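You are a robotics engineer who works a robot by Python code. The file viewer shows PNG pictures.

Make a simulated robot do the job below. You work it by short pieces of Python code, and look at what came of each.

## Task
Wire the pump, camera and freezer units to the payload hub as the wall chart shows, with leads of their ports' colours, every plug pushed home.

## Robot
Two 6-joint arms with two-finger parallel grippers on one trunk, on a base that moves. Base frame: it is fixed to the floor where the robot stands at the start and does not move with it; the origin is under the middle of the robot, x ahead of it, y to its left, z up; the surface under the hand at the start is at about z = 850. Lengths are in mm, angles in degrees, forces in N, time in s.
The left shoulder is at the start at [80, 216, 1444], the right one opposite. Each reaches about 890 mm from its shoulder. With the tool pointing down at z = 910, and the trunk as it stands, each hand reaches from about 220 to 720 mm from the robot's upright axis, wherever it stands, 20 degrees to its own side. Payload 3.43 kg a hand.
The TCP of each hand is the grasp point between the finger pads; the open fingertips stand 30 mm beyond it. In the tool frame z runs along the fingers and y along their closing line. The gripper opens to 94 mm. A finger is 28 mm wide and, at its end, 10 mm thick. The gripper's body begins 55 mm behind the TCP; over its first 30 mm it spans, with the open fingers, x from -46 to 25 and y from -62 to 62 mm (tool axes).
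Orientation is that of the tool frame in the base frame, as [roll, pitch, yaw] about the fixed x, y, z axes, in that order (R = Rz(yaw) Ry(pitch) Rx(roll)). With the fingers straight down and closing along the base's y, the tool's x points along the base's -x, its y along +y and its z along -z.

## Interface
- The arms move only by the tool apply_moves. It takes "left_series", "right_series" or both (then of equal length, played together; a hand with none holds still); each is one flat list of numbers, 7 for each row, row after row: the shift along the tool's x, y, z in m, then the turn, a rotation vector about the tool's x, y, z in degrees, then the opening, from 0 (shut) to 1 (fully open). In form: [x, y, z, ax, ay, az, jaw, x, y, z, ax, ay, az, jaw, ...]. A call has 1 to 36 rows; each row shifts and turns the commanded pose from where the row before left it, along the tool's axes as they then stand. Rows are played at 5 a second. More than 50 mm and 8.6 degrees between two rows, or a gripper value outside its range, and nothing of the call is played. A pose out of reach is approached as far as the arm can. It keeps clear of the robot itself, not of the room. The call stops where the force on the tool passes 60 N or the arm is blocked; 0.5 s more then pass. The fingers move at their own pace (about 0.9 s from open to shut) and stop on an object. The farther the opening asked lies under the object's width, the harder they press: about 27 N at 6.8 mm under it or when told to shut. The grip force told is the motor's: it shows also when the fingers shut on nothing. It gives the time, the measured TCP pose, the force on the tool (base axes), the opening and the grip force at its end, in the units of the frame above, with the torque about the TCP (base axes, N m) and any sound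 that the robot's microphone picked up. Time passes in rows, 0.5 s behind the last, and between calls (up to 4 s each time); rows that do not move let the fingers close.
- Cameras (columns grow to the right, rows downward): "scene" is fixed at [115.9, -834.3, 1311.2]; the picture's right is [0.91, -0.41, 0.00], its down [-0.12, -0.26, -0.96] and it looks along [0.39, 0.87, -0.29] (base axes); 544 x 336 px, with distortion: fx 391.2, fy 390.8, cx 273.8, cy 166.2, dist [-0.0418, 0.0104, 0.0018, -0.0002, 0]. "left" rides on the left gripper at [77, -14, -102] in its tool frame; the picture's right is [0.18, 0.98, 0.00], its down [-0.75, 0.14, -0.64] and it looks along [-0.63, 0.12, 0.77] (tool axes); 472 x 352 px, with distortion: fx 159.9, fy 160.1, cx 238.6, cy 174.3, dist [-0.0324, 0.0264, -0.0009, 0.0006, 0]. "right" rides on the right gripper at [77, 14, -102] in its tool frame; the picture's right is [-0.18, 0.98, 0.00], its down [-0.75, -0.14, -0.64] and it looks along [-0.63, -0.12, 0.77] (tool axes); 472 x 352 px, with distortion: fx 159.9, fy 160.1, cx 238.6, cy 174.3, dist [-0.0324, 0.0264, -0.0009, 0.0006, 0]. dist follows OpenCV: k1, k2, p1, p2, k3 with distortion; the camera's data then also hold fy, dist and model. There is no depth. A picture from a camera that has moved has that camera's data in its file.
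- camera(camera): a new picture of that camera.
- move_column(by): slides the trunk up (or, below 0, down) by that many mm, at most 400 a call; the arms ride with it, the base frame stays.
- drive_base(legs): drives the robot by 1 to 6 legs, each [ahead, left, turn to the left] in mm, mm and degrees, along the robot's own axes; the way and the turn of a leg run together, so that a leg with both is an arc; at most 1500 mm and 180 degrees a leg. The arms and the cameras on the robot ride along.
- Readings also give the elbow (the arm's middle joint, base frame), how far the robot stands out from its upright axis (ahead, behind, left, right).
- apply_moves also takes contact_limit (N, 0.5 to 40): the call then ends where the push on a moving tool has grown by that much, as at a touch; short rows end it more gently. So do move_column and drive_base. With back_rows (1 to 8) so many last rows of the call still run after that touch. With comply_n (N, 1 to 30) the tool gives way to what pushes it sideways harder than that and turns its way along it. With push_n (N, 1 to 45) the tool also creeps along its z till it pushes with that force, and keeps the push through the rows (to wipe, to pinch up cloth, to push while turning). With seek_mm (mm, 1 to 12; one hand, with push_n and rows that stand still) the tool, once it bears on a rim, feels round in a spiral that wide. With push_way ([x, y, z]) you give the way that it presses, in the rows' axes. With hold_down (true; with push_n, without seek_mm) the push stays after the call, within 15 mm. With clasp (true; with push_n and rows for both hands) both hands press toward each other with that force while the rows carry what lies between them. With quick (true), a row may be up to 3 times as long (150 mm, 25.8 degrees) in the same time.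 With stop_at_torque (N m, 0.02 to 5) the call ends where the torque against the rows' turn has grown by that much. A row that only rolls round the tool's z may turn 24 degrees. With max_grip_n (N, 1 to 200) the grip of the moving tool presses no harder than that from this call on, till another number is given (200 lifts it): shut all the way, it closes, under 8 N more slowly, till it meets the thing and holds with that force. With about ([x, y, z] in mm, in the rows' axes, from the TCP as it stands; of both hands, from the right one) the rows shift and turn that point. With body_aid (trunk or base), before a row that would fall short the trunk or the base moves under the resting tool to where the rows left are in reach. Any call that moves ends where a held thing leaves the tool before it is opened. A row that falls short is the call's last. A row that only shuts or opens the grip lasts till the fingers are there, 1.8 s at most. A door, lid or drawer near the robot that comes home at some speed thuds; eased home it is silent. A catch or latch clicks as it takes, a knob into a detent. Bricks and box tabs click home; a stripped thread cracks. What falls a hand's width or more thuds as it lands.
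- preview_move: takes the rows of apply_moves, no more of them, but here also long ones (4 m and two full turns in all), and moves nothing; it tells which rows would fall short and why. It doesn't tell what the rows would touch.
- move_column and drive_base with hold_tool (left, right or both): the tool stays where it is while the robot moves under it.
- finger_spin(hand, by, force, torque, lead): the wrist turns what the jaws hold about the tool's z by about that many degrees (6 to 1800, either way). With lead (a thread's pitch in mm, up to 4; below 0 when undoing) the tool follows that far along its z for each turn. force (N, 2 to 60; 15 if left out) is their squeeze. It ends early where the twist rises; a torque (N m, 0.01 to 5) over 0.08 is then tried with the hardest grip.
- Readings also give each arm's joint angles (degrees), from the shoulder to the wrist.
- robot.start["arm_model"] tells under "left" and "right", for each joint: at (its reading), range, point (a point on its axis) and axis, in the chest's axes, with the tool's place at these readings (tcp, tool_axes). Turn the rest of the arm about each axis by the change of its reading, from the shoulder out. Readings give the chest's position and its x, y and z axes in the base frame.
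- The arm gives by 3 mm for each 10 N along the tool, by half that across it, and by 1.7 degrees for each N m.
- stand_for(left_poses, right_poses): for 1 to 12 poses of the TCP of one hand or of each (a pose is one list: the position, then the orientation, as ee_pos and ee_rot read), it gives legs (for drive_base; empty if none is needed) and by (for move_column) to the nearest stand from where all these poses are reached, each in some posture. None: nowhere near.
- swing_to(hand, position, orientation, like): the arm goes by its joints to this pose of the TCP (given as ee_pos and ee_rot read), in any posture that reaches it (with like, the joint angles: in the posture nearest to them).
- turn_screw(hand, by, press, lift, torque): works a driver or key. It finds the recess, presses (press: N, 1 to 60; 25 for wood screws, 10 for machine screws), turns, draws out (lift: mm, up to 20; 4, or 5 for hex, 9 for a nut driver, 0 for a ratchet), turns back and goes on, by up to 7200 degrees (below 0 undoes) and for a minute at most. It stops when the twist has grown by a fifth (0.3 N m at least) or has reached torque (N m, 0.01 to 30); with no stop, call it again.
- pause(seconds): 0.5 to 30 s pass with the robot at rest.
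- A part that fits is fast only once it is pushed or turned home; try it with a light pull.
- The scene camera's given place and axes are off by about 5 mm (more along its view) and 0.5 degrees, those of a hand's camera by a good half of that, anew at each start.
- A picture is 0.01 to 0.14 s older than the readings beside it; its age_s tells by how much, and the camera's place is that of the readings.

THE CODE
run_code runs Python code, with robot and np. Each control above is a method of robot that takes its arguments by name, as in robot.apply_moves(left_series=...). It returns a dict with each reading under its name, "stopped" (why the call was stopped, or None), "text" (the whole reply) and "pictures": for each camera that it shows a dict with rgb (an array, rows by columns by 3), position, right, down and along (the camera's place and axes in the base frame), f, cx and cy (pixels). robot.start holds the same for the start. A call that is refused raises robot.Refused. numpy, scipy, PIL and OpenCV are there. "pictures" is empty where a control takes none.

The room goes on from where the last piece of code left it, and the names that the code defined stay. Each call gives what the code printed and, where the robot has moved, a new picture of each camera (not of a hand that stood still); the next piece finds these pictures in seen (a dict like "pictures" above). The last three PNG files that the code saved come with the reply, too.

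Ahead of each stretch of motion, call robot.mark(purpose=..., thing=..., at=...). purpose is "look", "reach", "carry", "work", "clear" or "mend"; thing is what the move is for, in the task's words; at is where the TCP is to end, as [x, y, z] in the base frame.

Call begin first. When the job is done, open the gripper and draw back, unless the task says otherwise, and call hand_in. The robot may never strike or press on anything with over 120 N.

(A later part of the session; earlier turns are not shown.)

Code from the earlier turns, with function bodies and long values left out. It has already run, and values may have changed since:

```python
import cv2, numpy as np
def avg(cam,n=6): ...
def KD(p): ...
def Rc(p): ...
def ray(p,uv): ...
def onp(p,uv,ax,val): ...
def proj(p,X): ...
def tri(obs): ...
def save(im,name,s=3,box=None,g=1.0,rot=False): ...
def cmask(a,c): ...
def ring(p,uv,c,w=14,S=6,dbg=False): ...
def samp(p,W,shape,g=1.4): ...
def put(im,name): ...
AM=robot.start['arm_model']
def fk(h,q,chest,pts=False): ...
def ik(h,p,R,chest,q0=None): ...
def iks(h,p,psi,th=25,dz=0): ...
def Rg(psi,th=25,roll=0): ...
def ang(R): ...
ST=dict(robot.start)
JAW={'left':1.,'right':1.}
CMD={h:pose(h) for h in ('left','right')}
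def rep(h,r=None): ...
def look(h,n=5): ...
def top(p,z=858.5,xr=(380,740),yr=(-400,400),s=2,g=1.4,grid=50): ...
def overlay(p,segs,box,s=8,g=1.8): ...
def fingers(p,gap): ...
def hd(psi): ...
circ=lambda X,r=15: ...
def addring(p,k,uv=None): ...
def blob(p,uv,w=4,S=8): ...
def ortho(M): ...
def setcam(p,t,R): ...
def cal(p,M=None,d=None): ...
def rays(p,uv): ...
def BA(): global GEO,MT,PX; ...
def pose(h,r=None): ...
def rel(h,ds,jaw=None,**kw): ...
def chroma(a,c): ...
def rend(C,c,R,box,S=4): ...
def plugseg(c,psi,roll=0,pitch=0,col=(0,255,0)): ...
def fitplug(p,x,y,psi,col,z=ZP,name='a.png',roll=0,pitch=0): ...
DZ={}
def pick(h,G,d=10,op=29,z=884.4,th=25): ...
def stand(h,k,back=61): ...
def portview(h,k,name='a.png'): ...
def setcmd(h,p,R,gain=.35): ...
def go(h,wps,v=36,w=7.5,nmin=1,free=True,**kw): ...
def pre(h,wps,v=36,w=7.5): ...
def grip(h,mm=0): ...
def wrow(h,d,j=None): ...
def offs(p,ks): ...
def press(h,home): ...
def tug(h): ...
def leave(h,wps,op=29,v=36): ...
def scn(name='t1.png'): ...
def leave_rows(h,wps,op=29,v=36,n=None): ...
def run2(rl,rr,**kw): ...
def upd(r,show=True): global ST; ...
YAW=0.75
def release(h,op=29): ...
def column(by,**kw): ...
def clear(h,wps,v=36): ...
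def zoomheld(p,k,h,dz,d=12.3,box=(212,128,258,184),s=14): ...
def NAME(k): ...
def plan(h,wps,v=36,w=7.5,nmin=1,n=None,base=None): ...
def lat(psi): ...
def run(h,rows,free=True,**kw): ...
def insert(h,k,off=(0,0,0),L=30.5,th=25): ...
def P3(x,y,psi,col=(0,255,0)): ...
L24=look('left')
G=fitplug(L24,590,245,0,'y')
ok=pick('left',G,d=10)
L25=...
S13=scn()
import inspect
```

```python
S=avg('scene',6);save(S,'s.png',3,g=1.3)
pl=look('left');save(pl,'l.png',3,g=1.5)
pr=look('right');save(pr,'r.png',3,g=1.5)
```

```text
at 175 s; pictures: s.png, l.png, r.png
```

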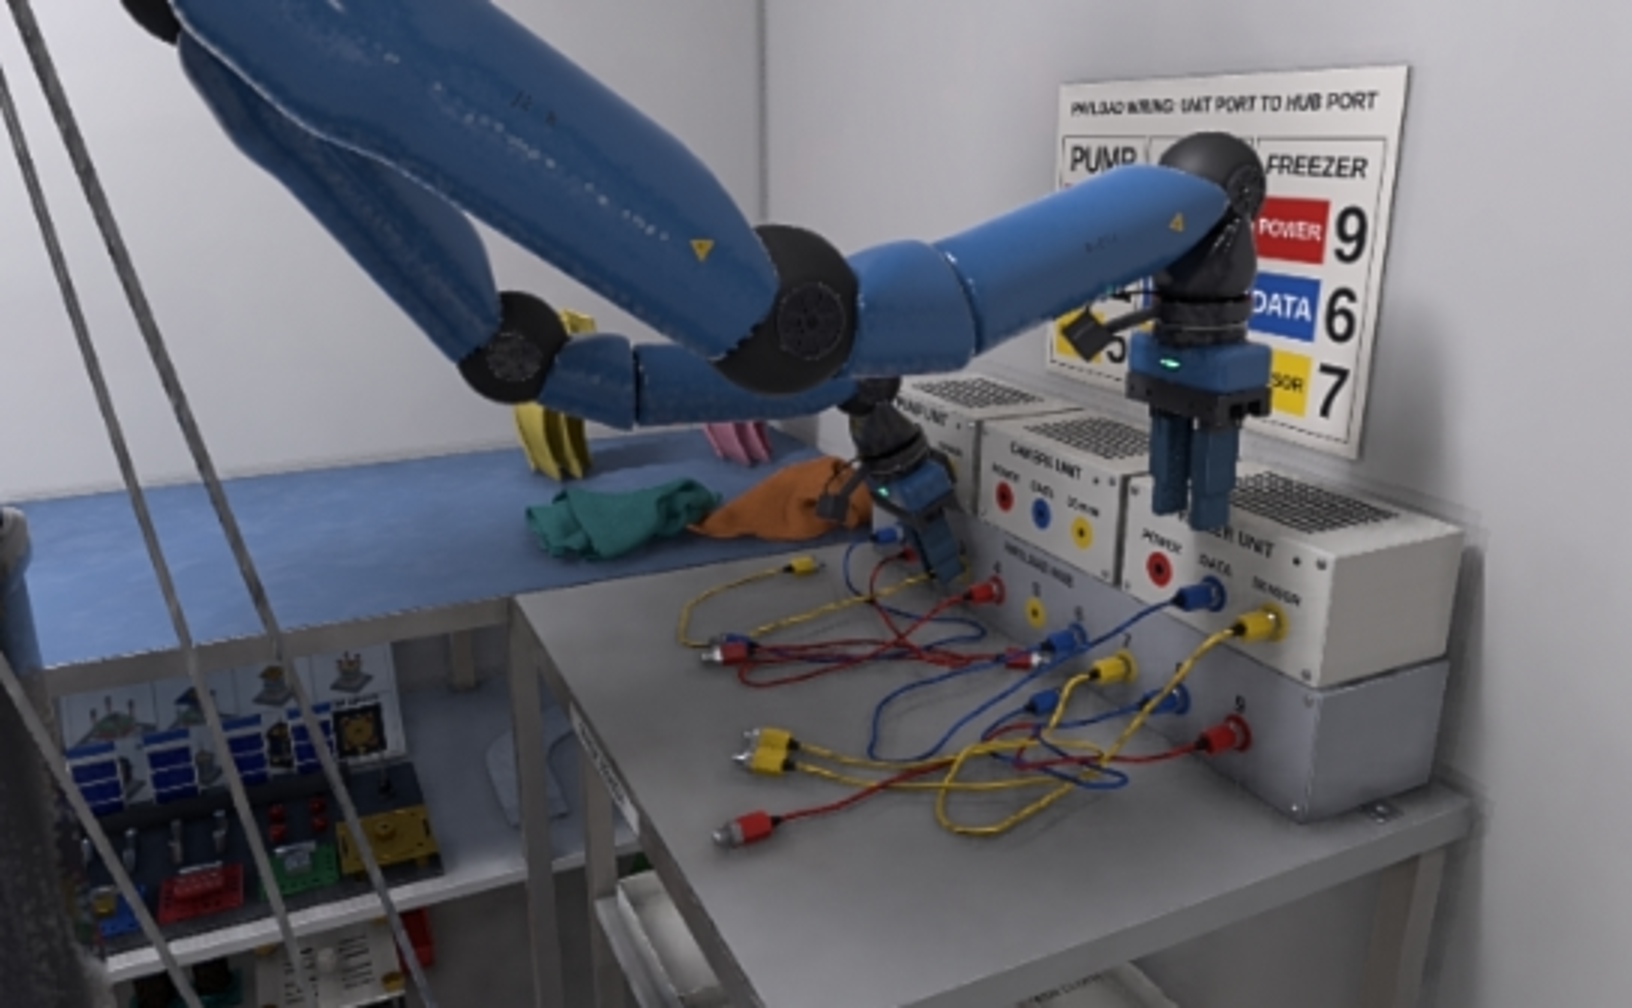

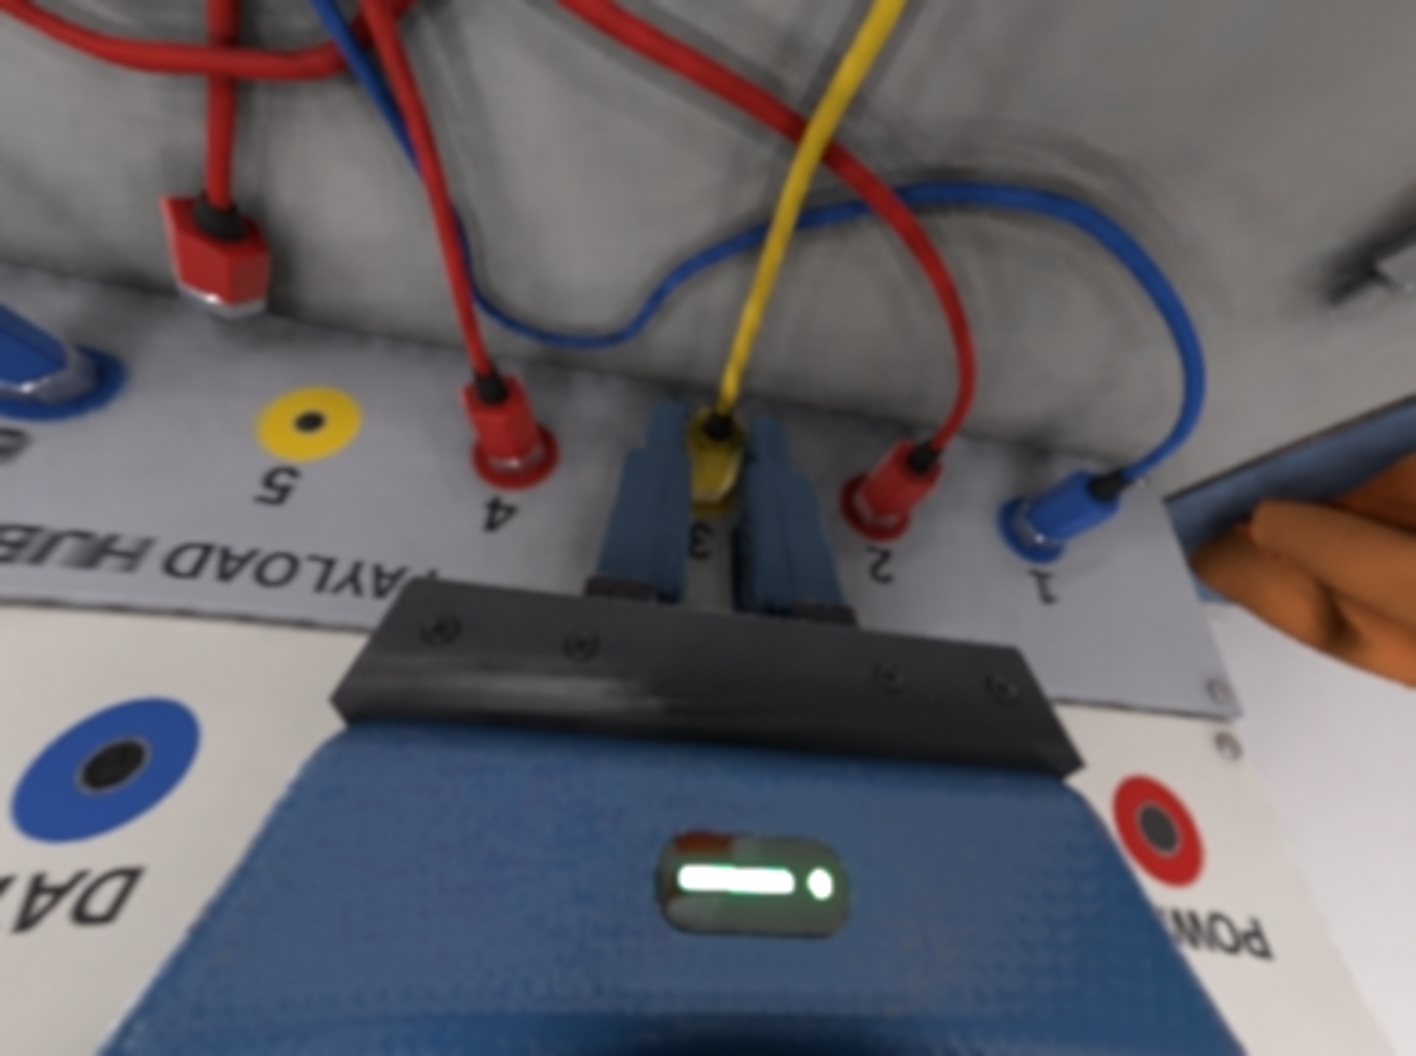

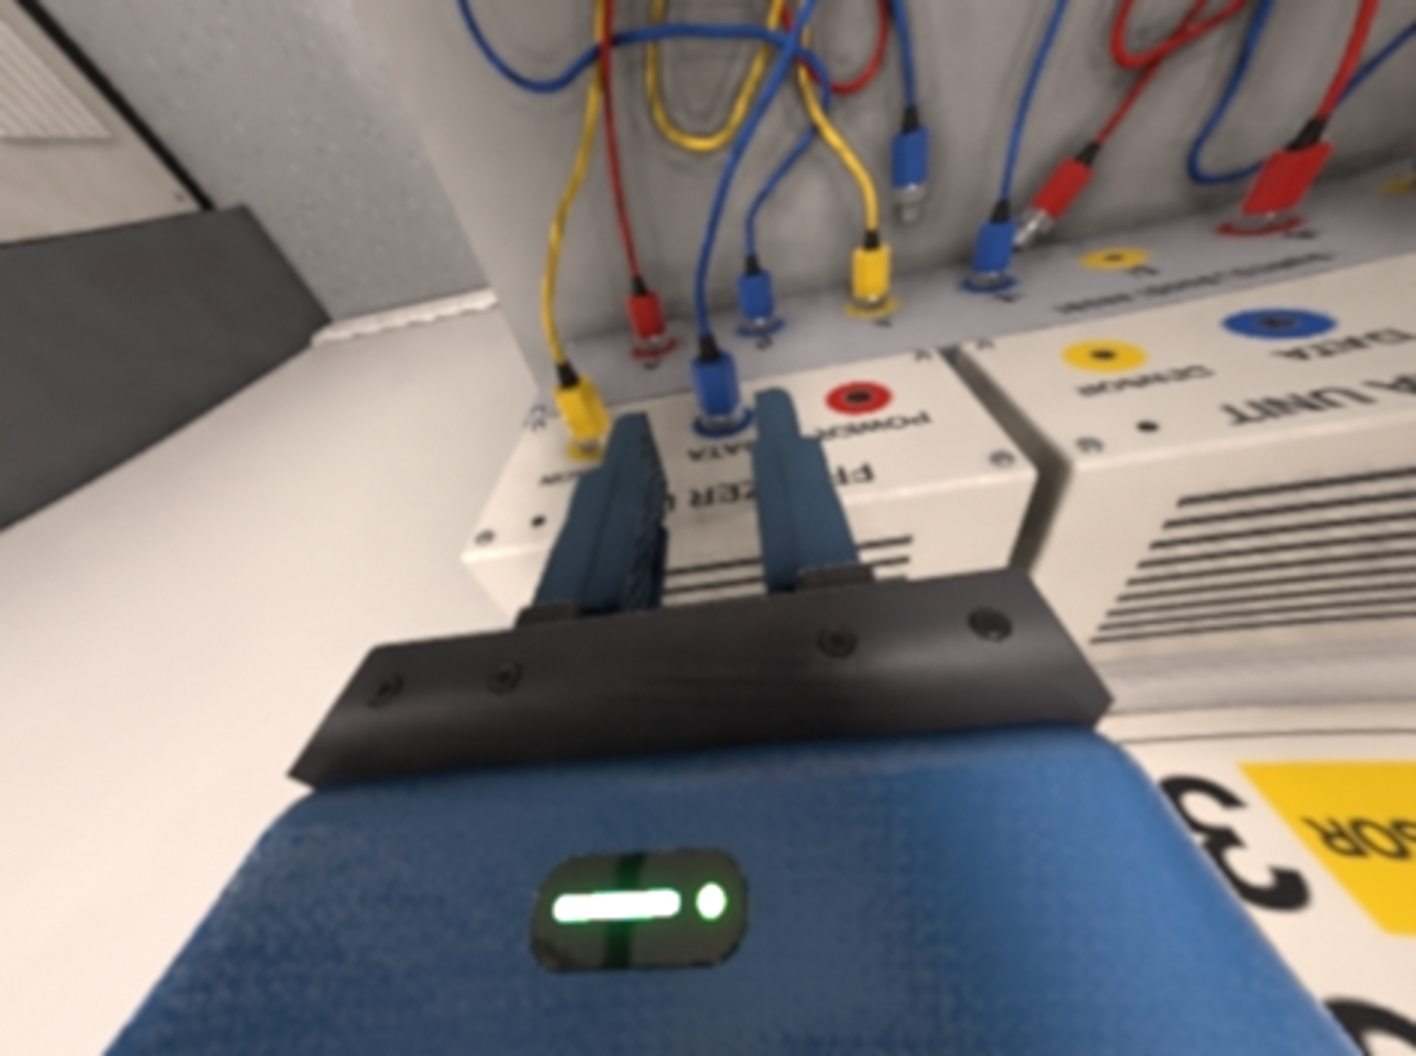

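```python
A=top(cal(pl),xr=(560,740),yr=(-120,200),s=3,g=1.6);B=top(cal(pr),xr=(560,740),yr=(-120,200),s=3,g=1.6)
put(np.vstack([A,B]),'t1.png')
G1=fitplug(pr,692,-12,-30,'r',name='a.png');G2=fitplug(pl,692,-12,-30,'r',name='b.png')
```

```text
plug [696.  -10.4 -33.4] 0.0127
plug [696.   -7.6 -34. ] 0.0548
at 175 s; pictures: t1.png, a.png, b.png
```

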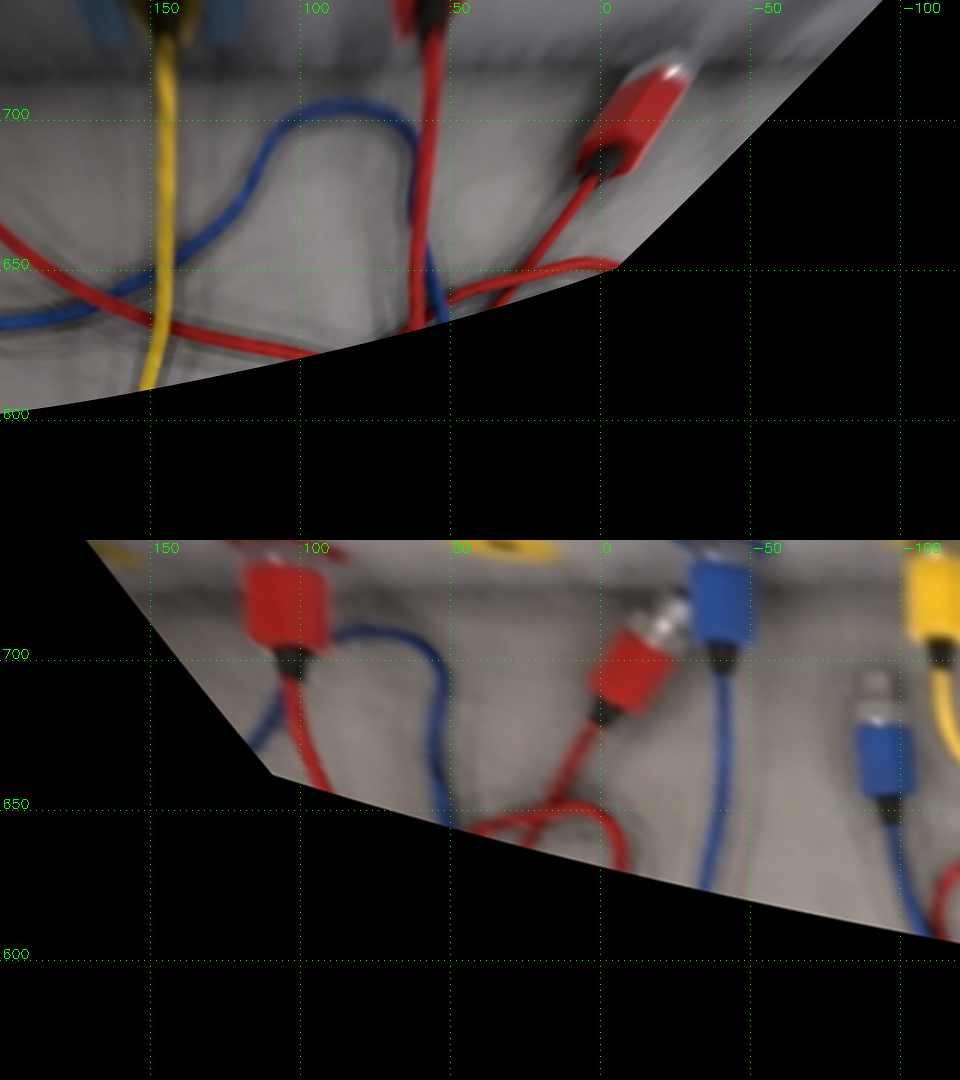

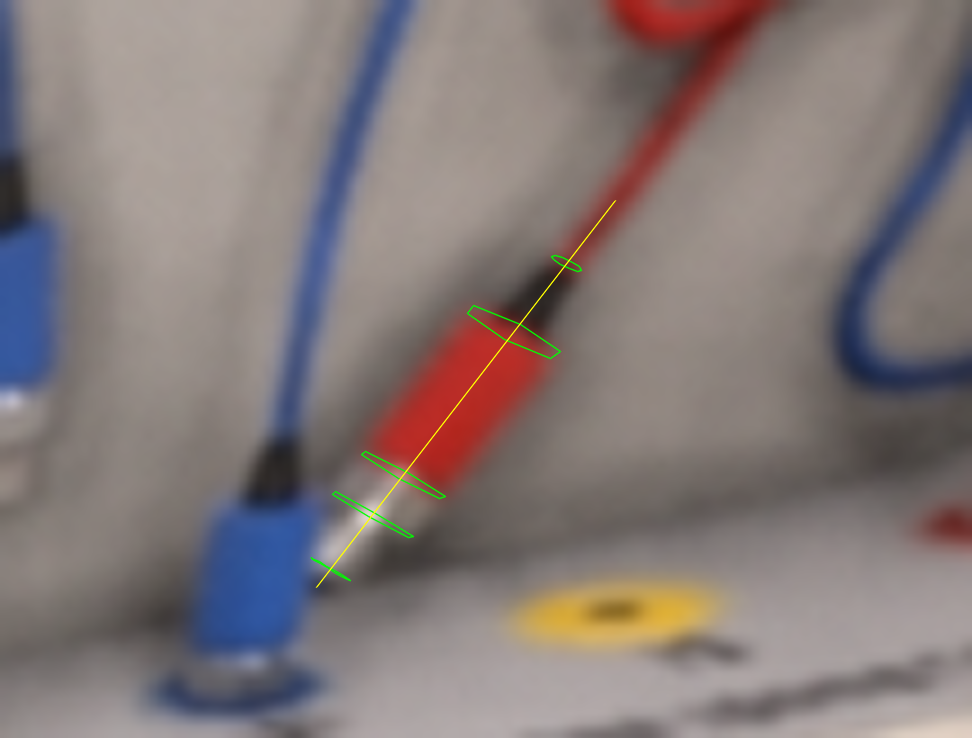

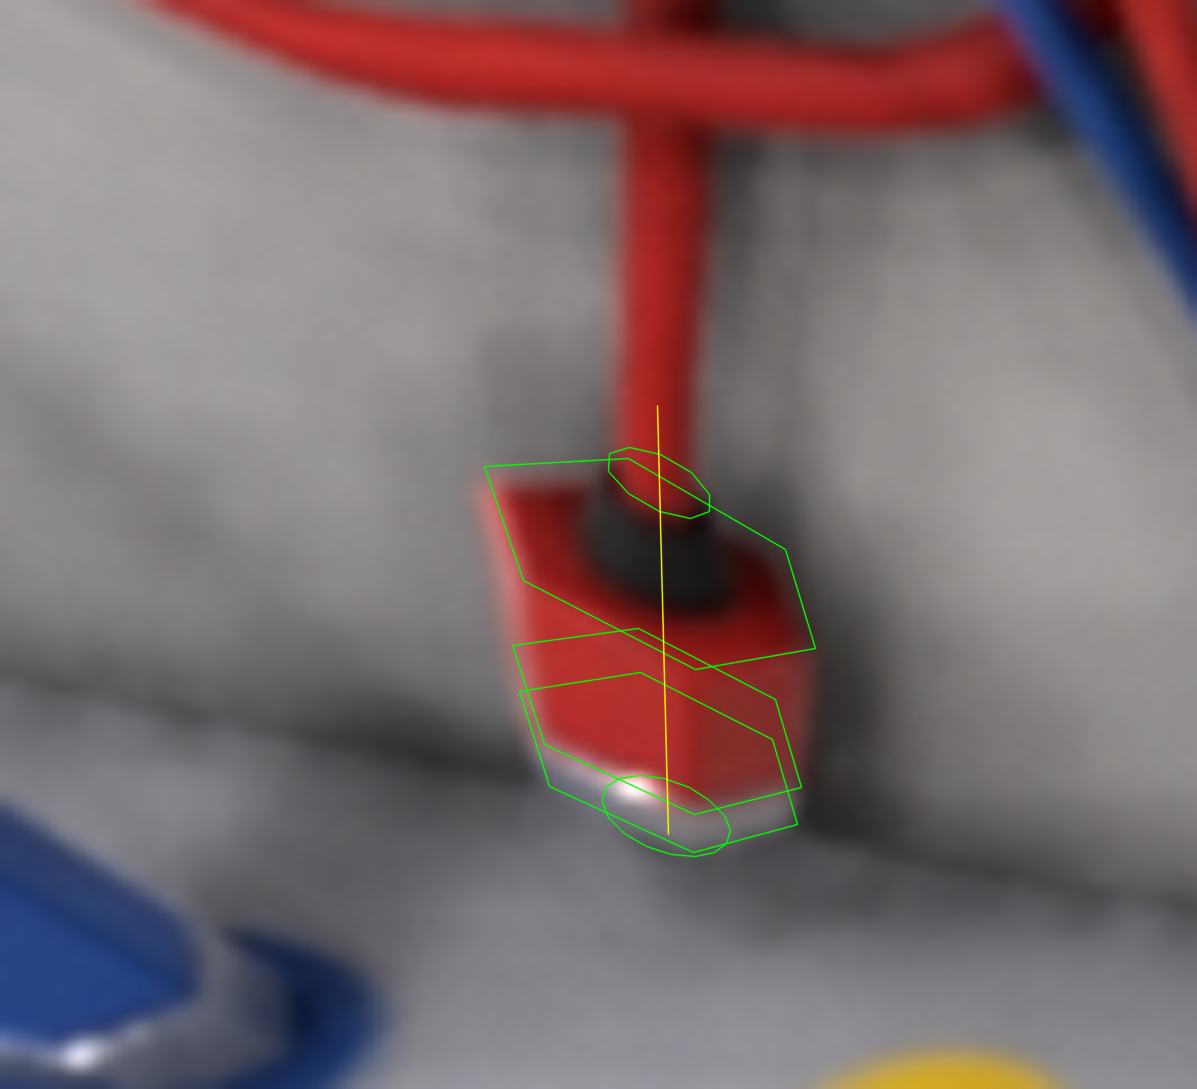

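```python
G=np.array([696.5,-9.3,-27]);th=32;c=np.array([G[0],G[1],0])-12*hd(G[2])
W=[((676,139,946),(0.75,26),29),((668,70,950),(-12,29),None),((c[0]-7,c[1]+3,922),(G[2],th),None),((c[0],c[1],903),(G[2],th),None),((c[0],c[1],884.4),(G[2],th),None)]
clear('left',W);pre('left',W)
DZ0=DZ['left'];DZ['left']=26
W2=W+[((665,5,915),(-25,th),None),((640,60,965),(-15,th),None),((640,200,1010),(-3,th),None),(stand('left','PP',62),(YAW,th),None),(stand('left','PP',26),(YAW,th),None)]
clear('left',W2);pre('left',W2)
print(ST['chest position'])
for p_,a_,_ in W2:
    q,e=ik('left',np.array(p_,float),Rg(*a_),np.array(ST['chest position']));print(np.round(p_),a_,q.round(),round(e,1))
print(AM['left']['range'])
```

```text
clear face 7 table 50 rows 8
8 every row is in reach
clear face 9 table 53 rows 19
19 every row is in reach
[2.3, -0.6, 1442.4]
[676 139 946] (0.75, 26) [ -9.  26.  71.  -4. -71.  10.] 0.0
[668  70 950] (-12, 29) [-14.  25.  72.  -1. -68.   2.] 0.0
[679.  -1. 922.] (np.float64(-27.0), 32) [-18.  30.  58.   5. -56. -10.] 0.0
[686.  -4. 903.] (np.float64(-27.0), 32) [-18.  32.  50.   6. -51. -11.] 0.0
[686.  -4. 884.] (np.float64(-27.0), 32) [-18.  34.  44.   6. -46. -12.] 0.0
[665   5 915] (-25, 32) [-19.  27.  62.   4. -57.  -8.] 0.0
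[640  60 965] (-15, 32) [-16.  19.  83.  -0. -70.   1.] 0.0
[ 640  200 1010] (-3, 32) [ -1.  17.  94.   1. -79.  -2.] 0.0
[ 661.  290. 1015.] (0.75, 32) [  9.  21.  89.   4. -78.  -8.] 0.0
[ 697.  290. 1015.] (0.75, 32) [  8.  27.  79.   4. -74.  -8.] 0.0
[[-107.0, 107.0], [-66.0, 124.0], [0.0, 0.0], [2.0, 147.0], [-164.0, 164.0], [-115.0, 115.0], [-172.0, 172.0]]
at 175 s; pictures: scene
```

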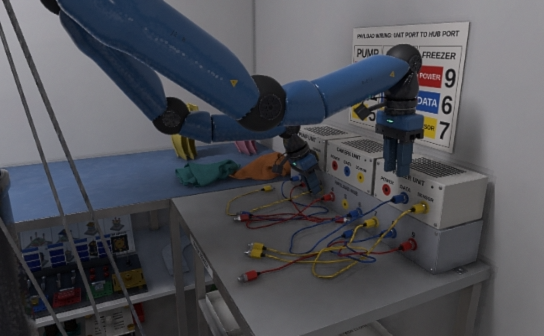

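```python
DZ['left']=DZ0
robot.mark(purpose='reach',thing='free red plug of the hub 4 lead',at=[float(c[0]),float(c[1]),884.4])
leave('left',W[:3])
p=look('left');G=fitplug(p,696,-9,-33,'r');save(p,'l.png',3,g=1.5)
```

```text
l t 177.9 n 9 p [679.7  -0.7 921. ] [-26.9  32.    0.3] err [ 0.9  0.1 -1. ] F [0.3, -0.5, 0.0] gap 29.3  
plug [695.2  -6.8 -34.2] 0.036
at 178 s; pictures: scene, left, a.png, l.png
```

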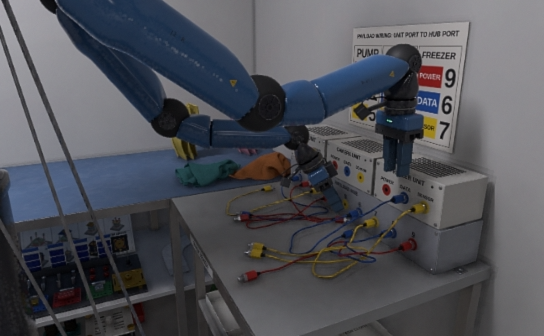

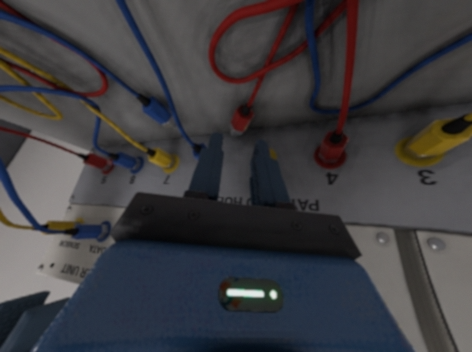

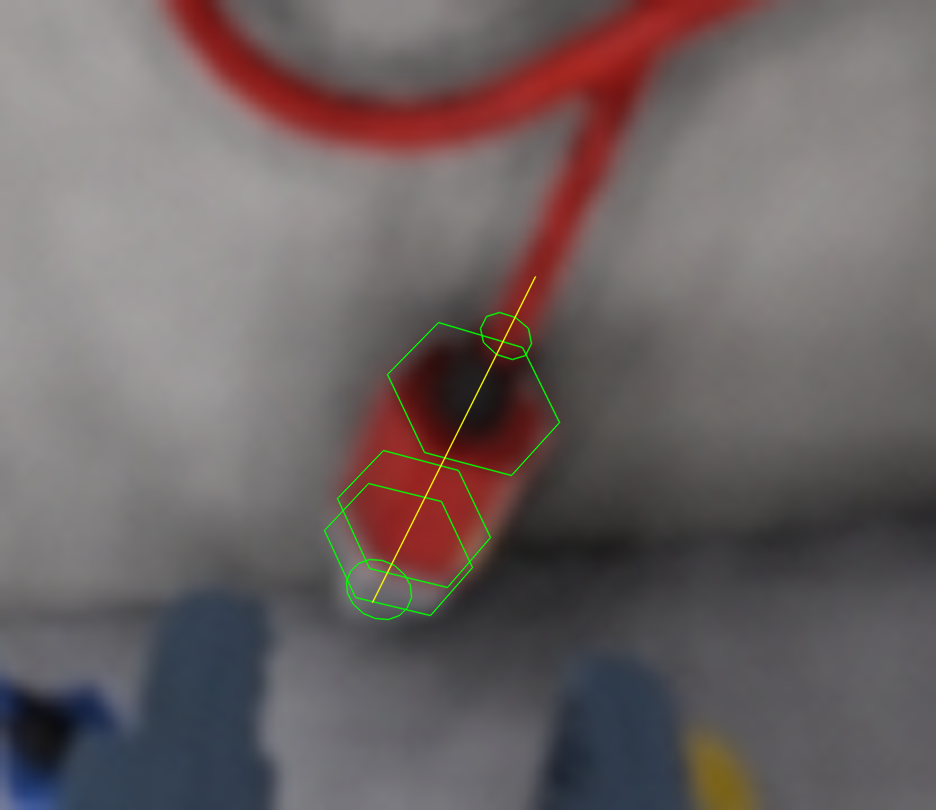

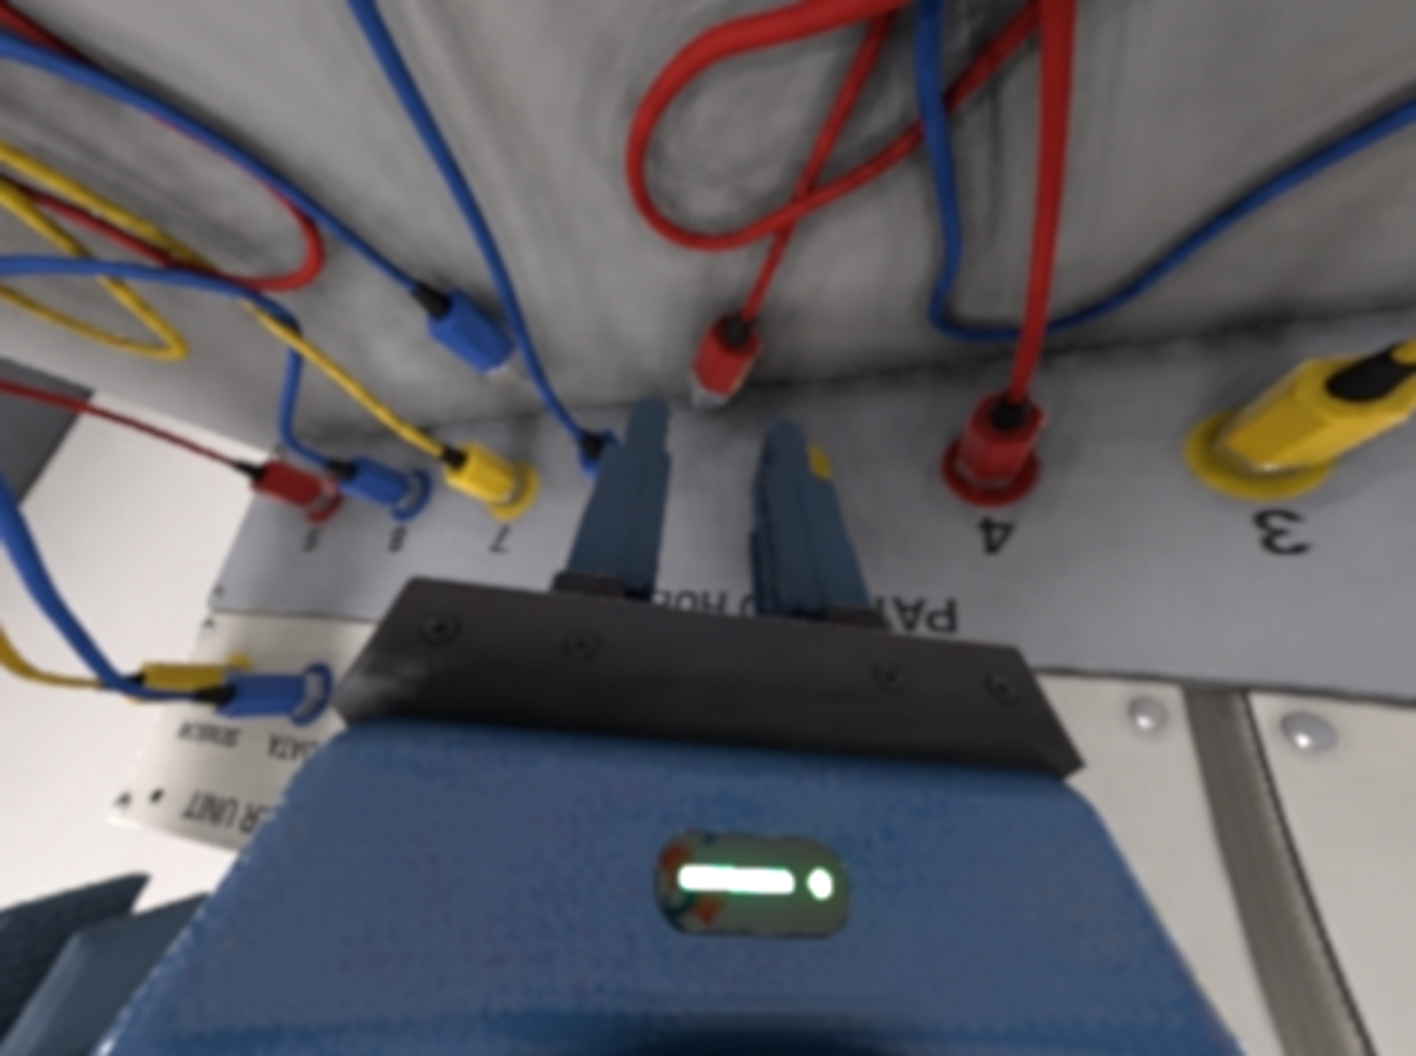

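```python
ok=pick('left',np.array([696.3,-7.6,-28]),d=12,th=32);print(ok)
p=look('left');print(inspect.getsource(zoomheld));zoomheld('left')
```

```text
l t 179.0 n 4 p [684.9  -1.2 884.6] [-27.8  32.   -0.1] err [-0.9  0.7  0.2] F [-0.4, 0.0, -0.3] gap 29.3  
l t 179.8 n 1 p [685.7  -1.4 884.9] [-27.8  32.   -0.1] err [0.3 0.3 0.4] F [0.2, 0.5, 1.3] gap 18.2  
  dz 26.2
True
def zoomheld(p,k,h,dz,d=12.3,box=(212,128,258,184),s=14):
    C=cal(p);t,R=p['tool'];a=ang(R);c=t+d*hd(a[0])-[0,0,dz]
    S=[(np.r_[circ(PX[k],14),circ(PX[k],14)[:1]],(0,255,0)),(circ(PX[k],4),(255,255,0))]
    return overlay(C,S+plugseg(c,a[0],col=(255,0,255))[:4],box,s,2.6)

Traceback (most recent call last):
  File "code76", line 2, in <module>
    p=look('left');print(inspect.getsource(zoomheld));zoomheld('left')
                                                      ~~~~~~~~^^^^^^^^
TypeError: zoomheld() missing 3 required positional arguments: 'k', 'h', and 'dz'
at 180 s; pictures: scene, left
```

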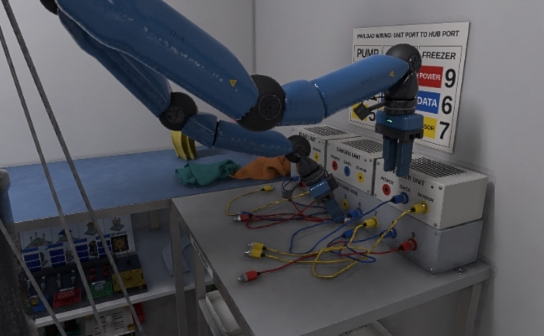

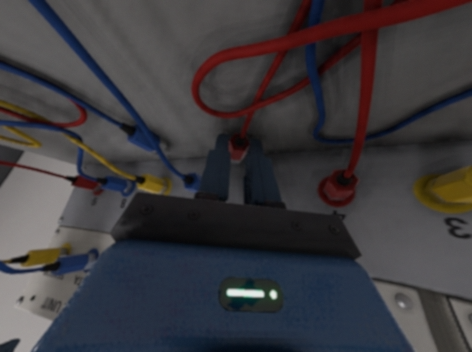

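```python
th=32;s=stand('left','PP',62)
W=[((668,6,915),(-27,th),None),((645,40,965),(-18,th),None),((640,120,1000),(-8,th),None),((645,230,1014),(0,th),None),(s+[0,0,1],(YAW,th),None)]
clear('left',W)
robot.mark(purpose='carry',thing='red plug to the pump power port',at=[float(x) for x in s])
go('left',W,v=28)
p=portview('left','PP');off=offs(p,['PD','PS']);print(off);scn()
```

```text
clear face 12 table 58 rows 12
l t 183.1 n 14 p [ 662.6  288.9 1015.6] [ 0.6 31.8  0.1] err [ 1.5 -1.1 -0.9] F [-0.1, -0.7, -0.9] gap 18.2  
  ring PD [0.31, 0.02] 13.4
  ring PS [0.74, 0.06] 13.4
[0.  0.5 0. ]
at 183 s; pictures: scene, left, a.png, t1.png
```

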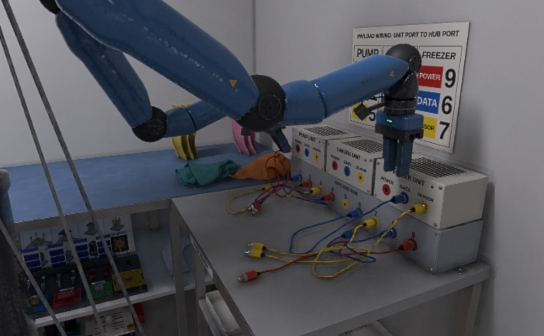

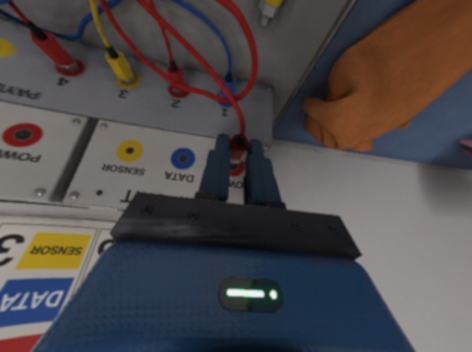

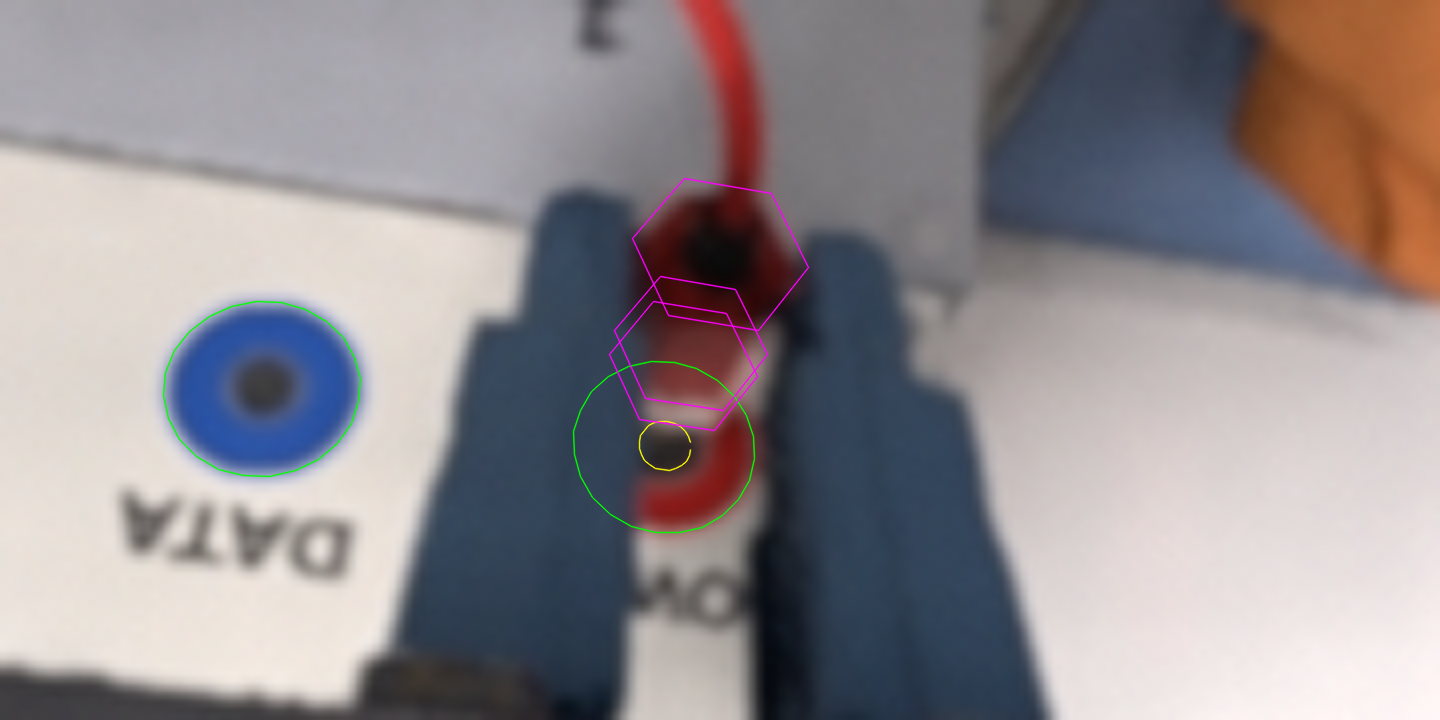

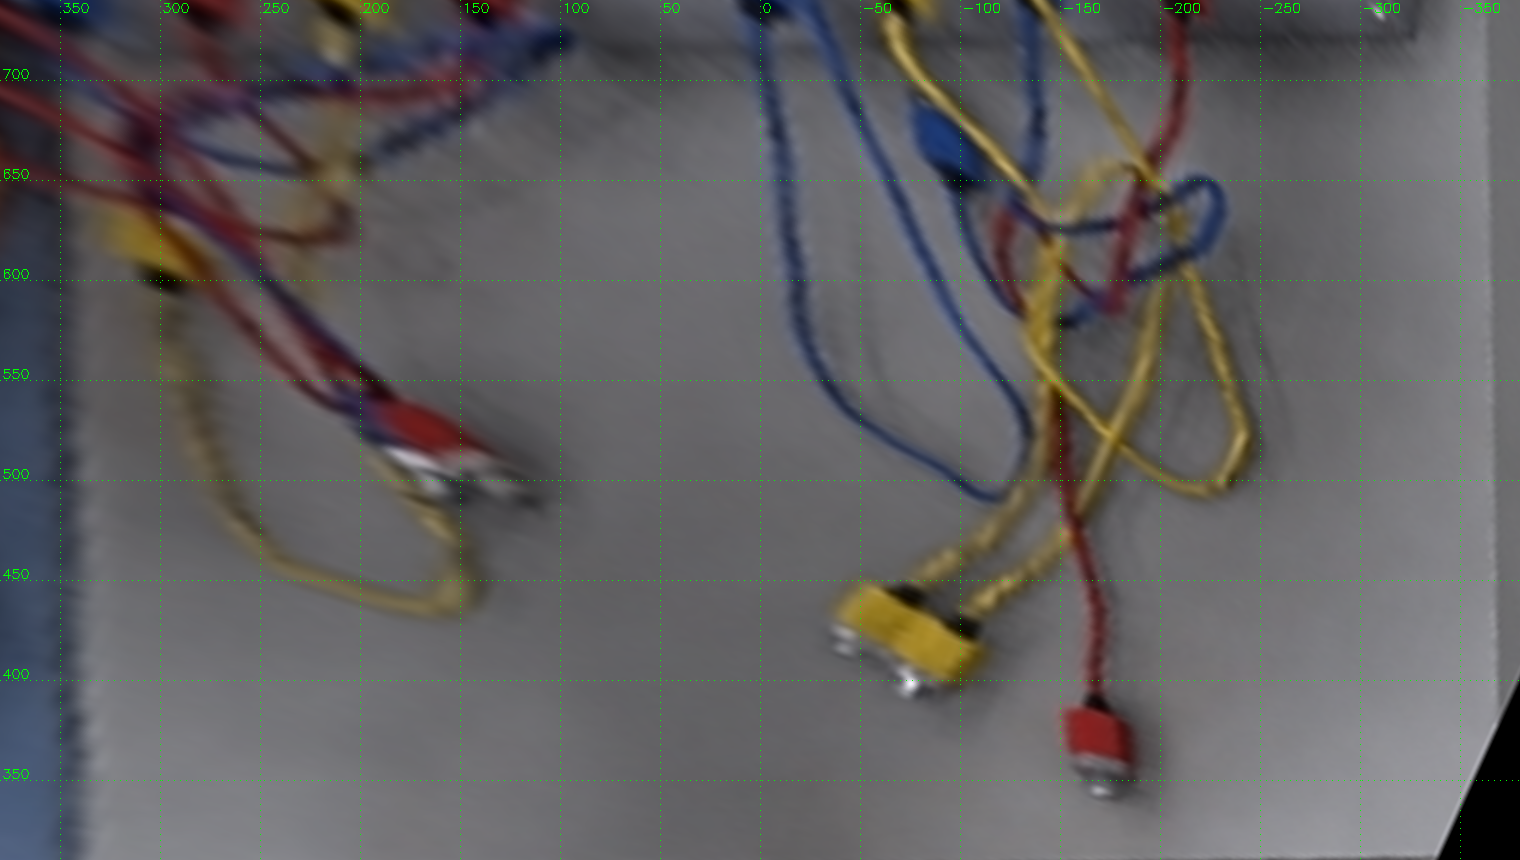

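```python
S=avg('scene',8);save(S,'s.png',9,box=(210,130,380,235),g=1.5);save(p,'l.png',4,box=(20,0,330,160),g=1.8)
```

```text
at 183 s; pictures: s.png, l.png
```

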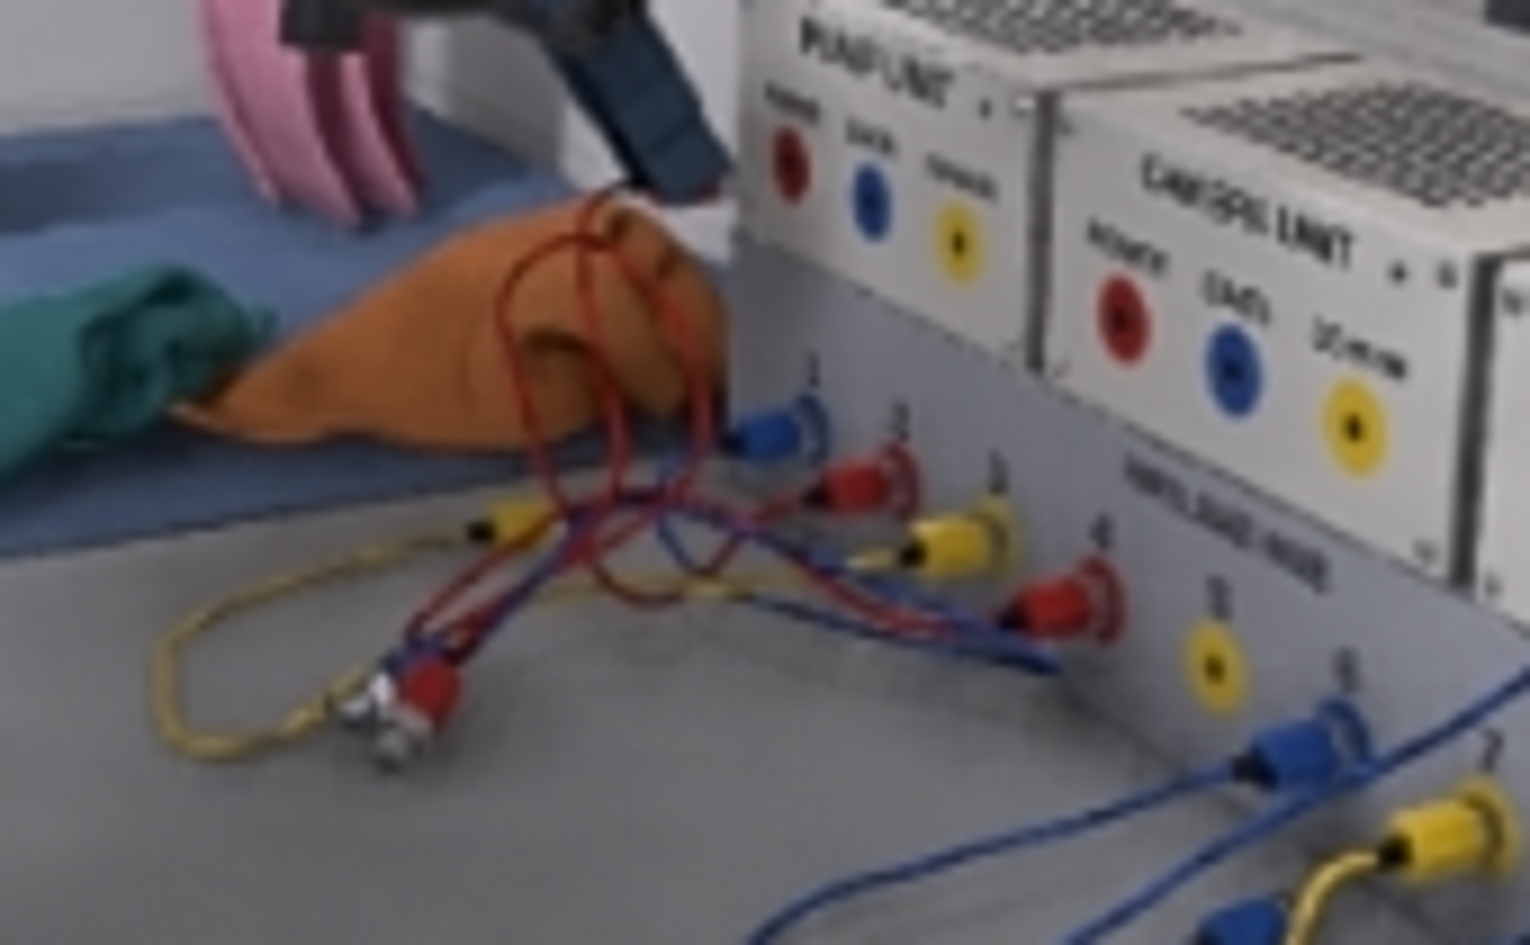

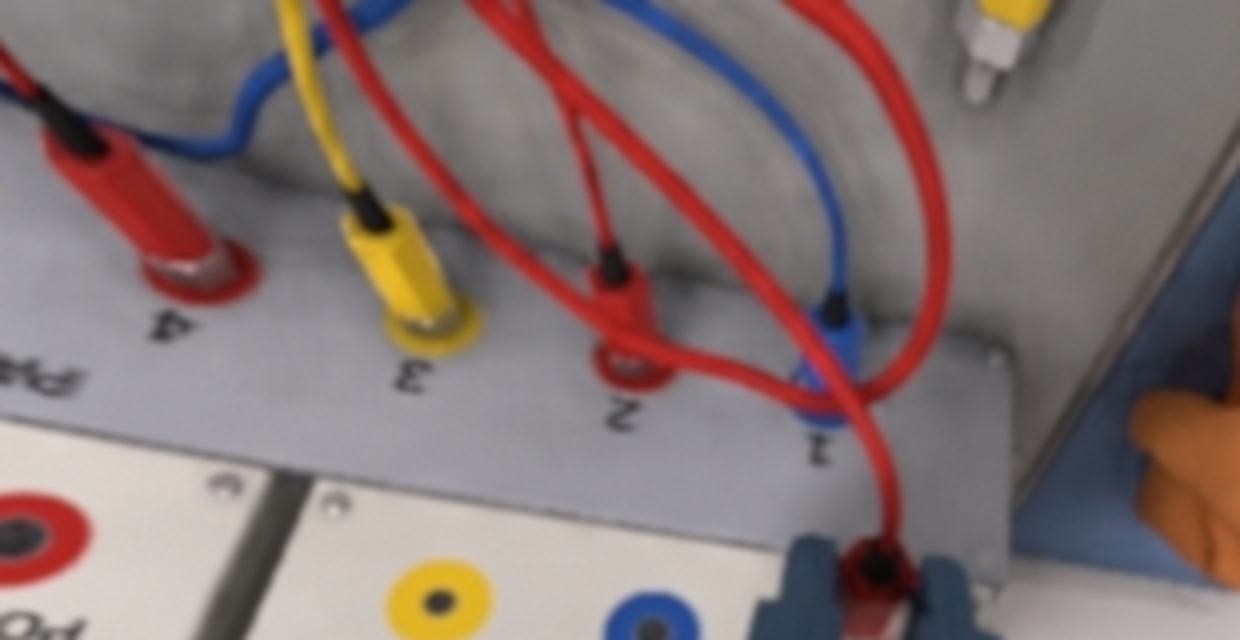

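```python
put(zoomheld(p,'PP','left',DZ['left'],d=14.3),'a.png')
ok=insert('left','PP',off*0.7,L=32.5,th=32);print(ok)
S=avg('scene',8);save(S,'s.png',9,box=(210,130,380,235),g=1.5)
```

```text
l t 184.0 n 3 p [ 676.   289.2 1016.5] [ 0.7 31.8  0.1] err [ 1.4 -1.3  0.1] F [0.3, -0.6, -1.0] gap 18.2  
l t 185.5 n 6 p [ 683.3  290.5 1015.1] [ 0.8 31.7 -0.1] err [-2.8 -0.2 -1.3] F [-4.0, 0.6, -0.9] gap 18.2  
l t 187.1 n 7 p [ 690.5  290.1 1016.2] [ 0.8 31.2 -0.2] err [-7.1 -0.7 -0.2] F [-14.4, -0.4, 0.2] gap 18.2 ['heard: snap'] 
  depth vs home -0.1
l t 188.0 n 4 p [ 690.4  289.4 1014.8] [ 0.8 32.4 -0.1] err [ 4.4 -1.3 -1.6] F [5.5, 0.5, -0.8] gap 18.2  
  pull 5.5 moved -0.1
True
at 188 s; pictures: scene, left, a.png, s.png
```

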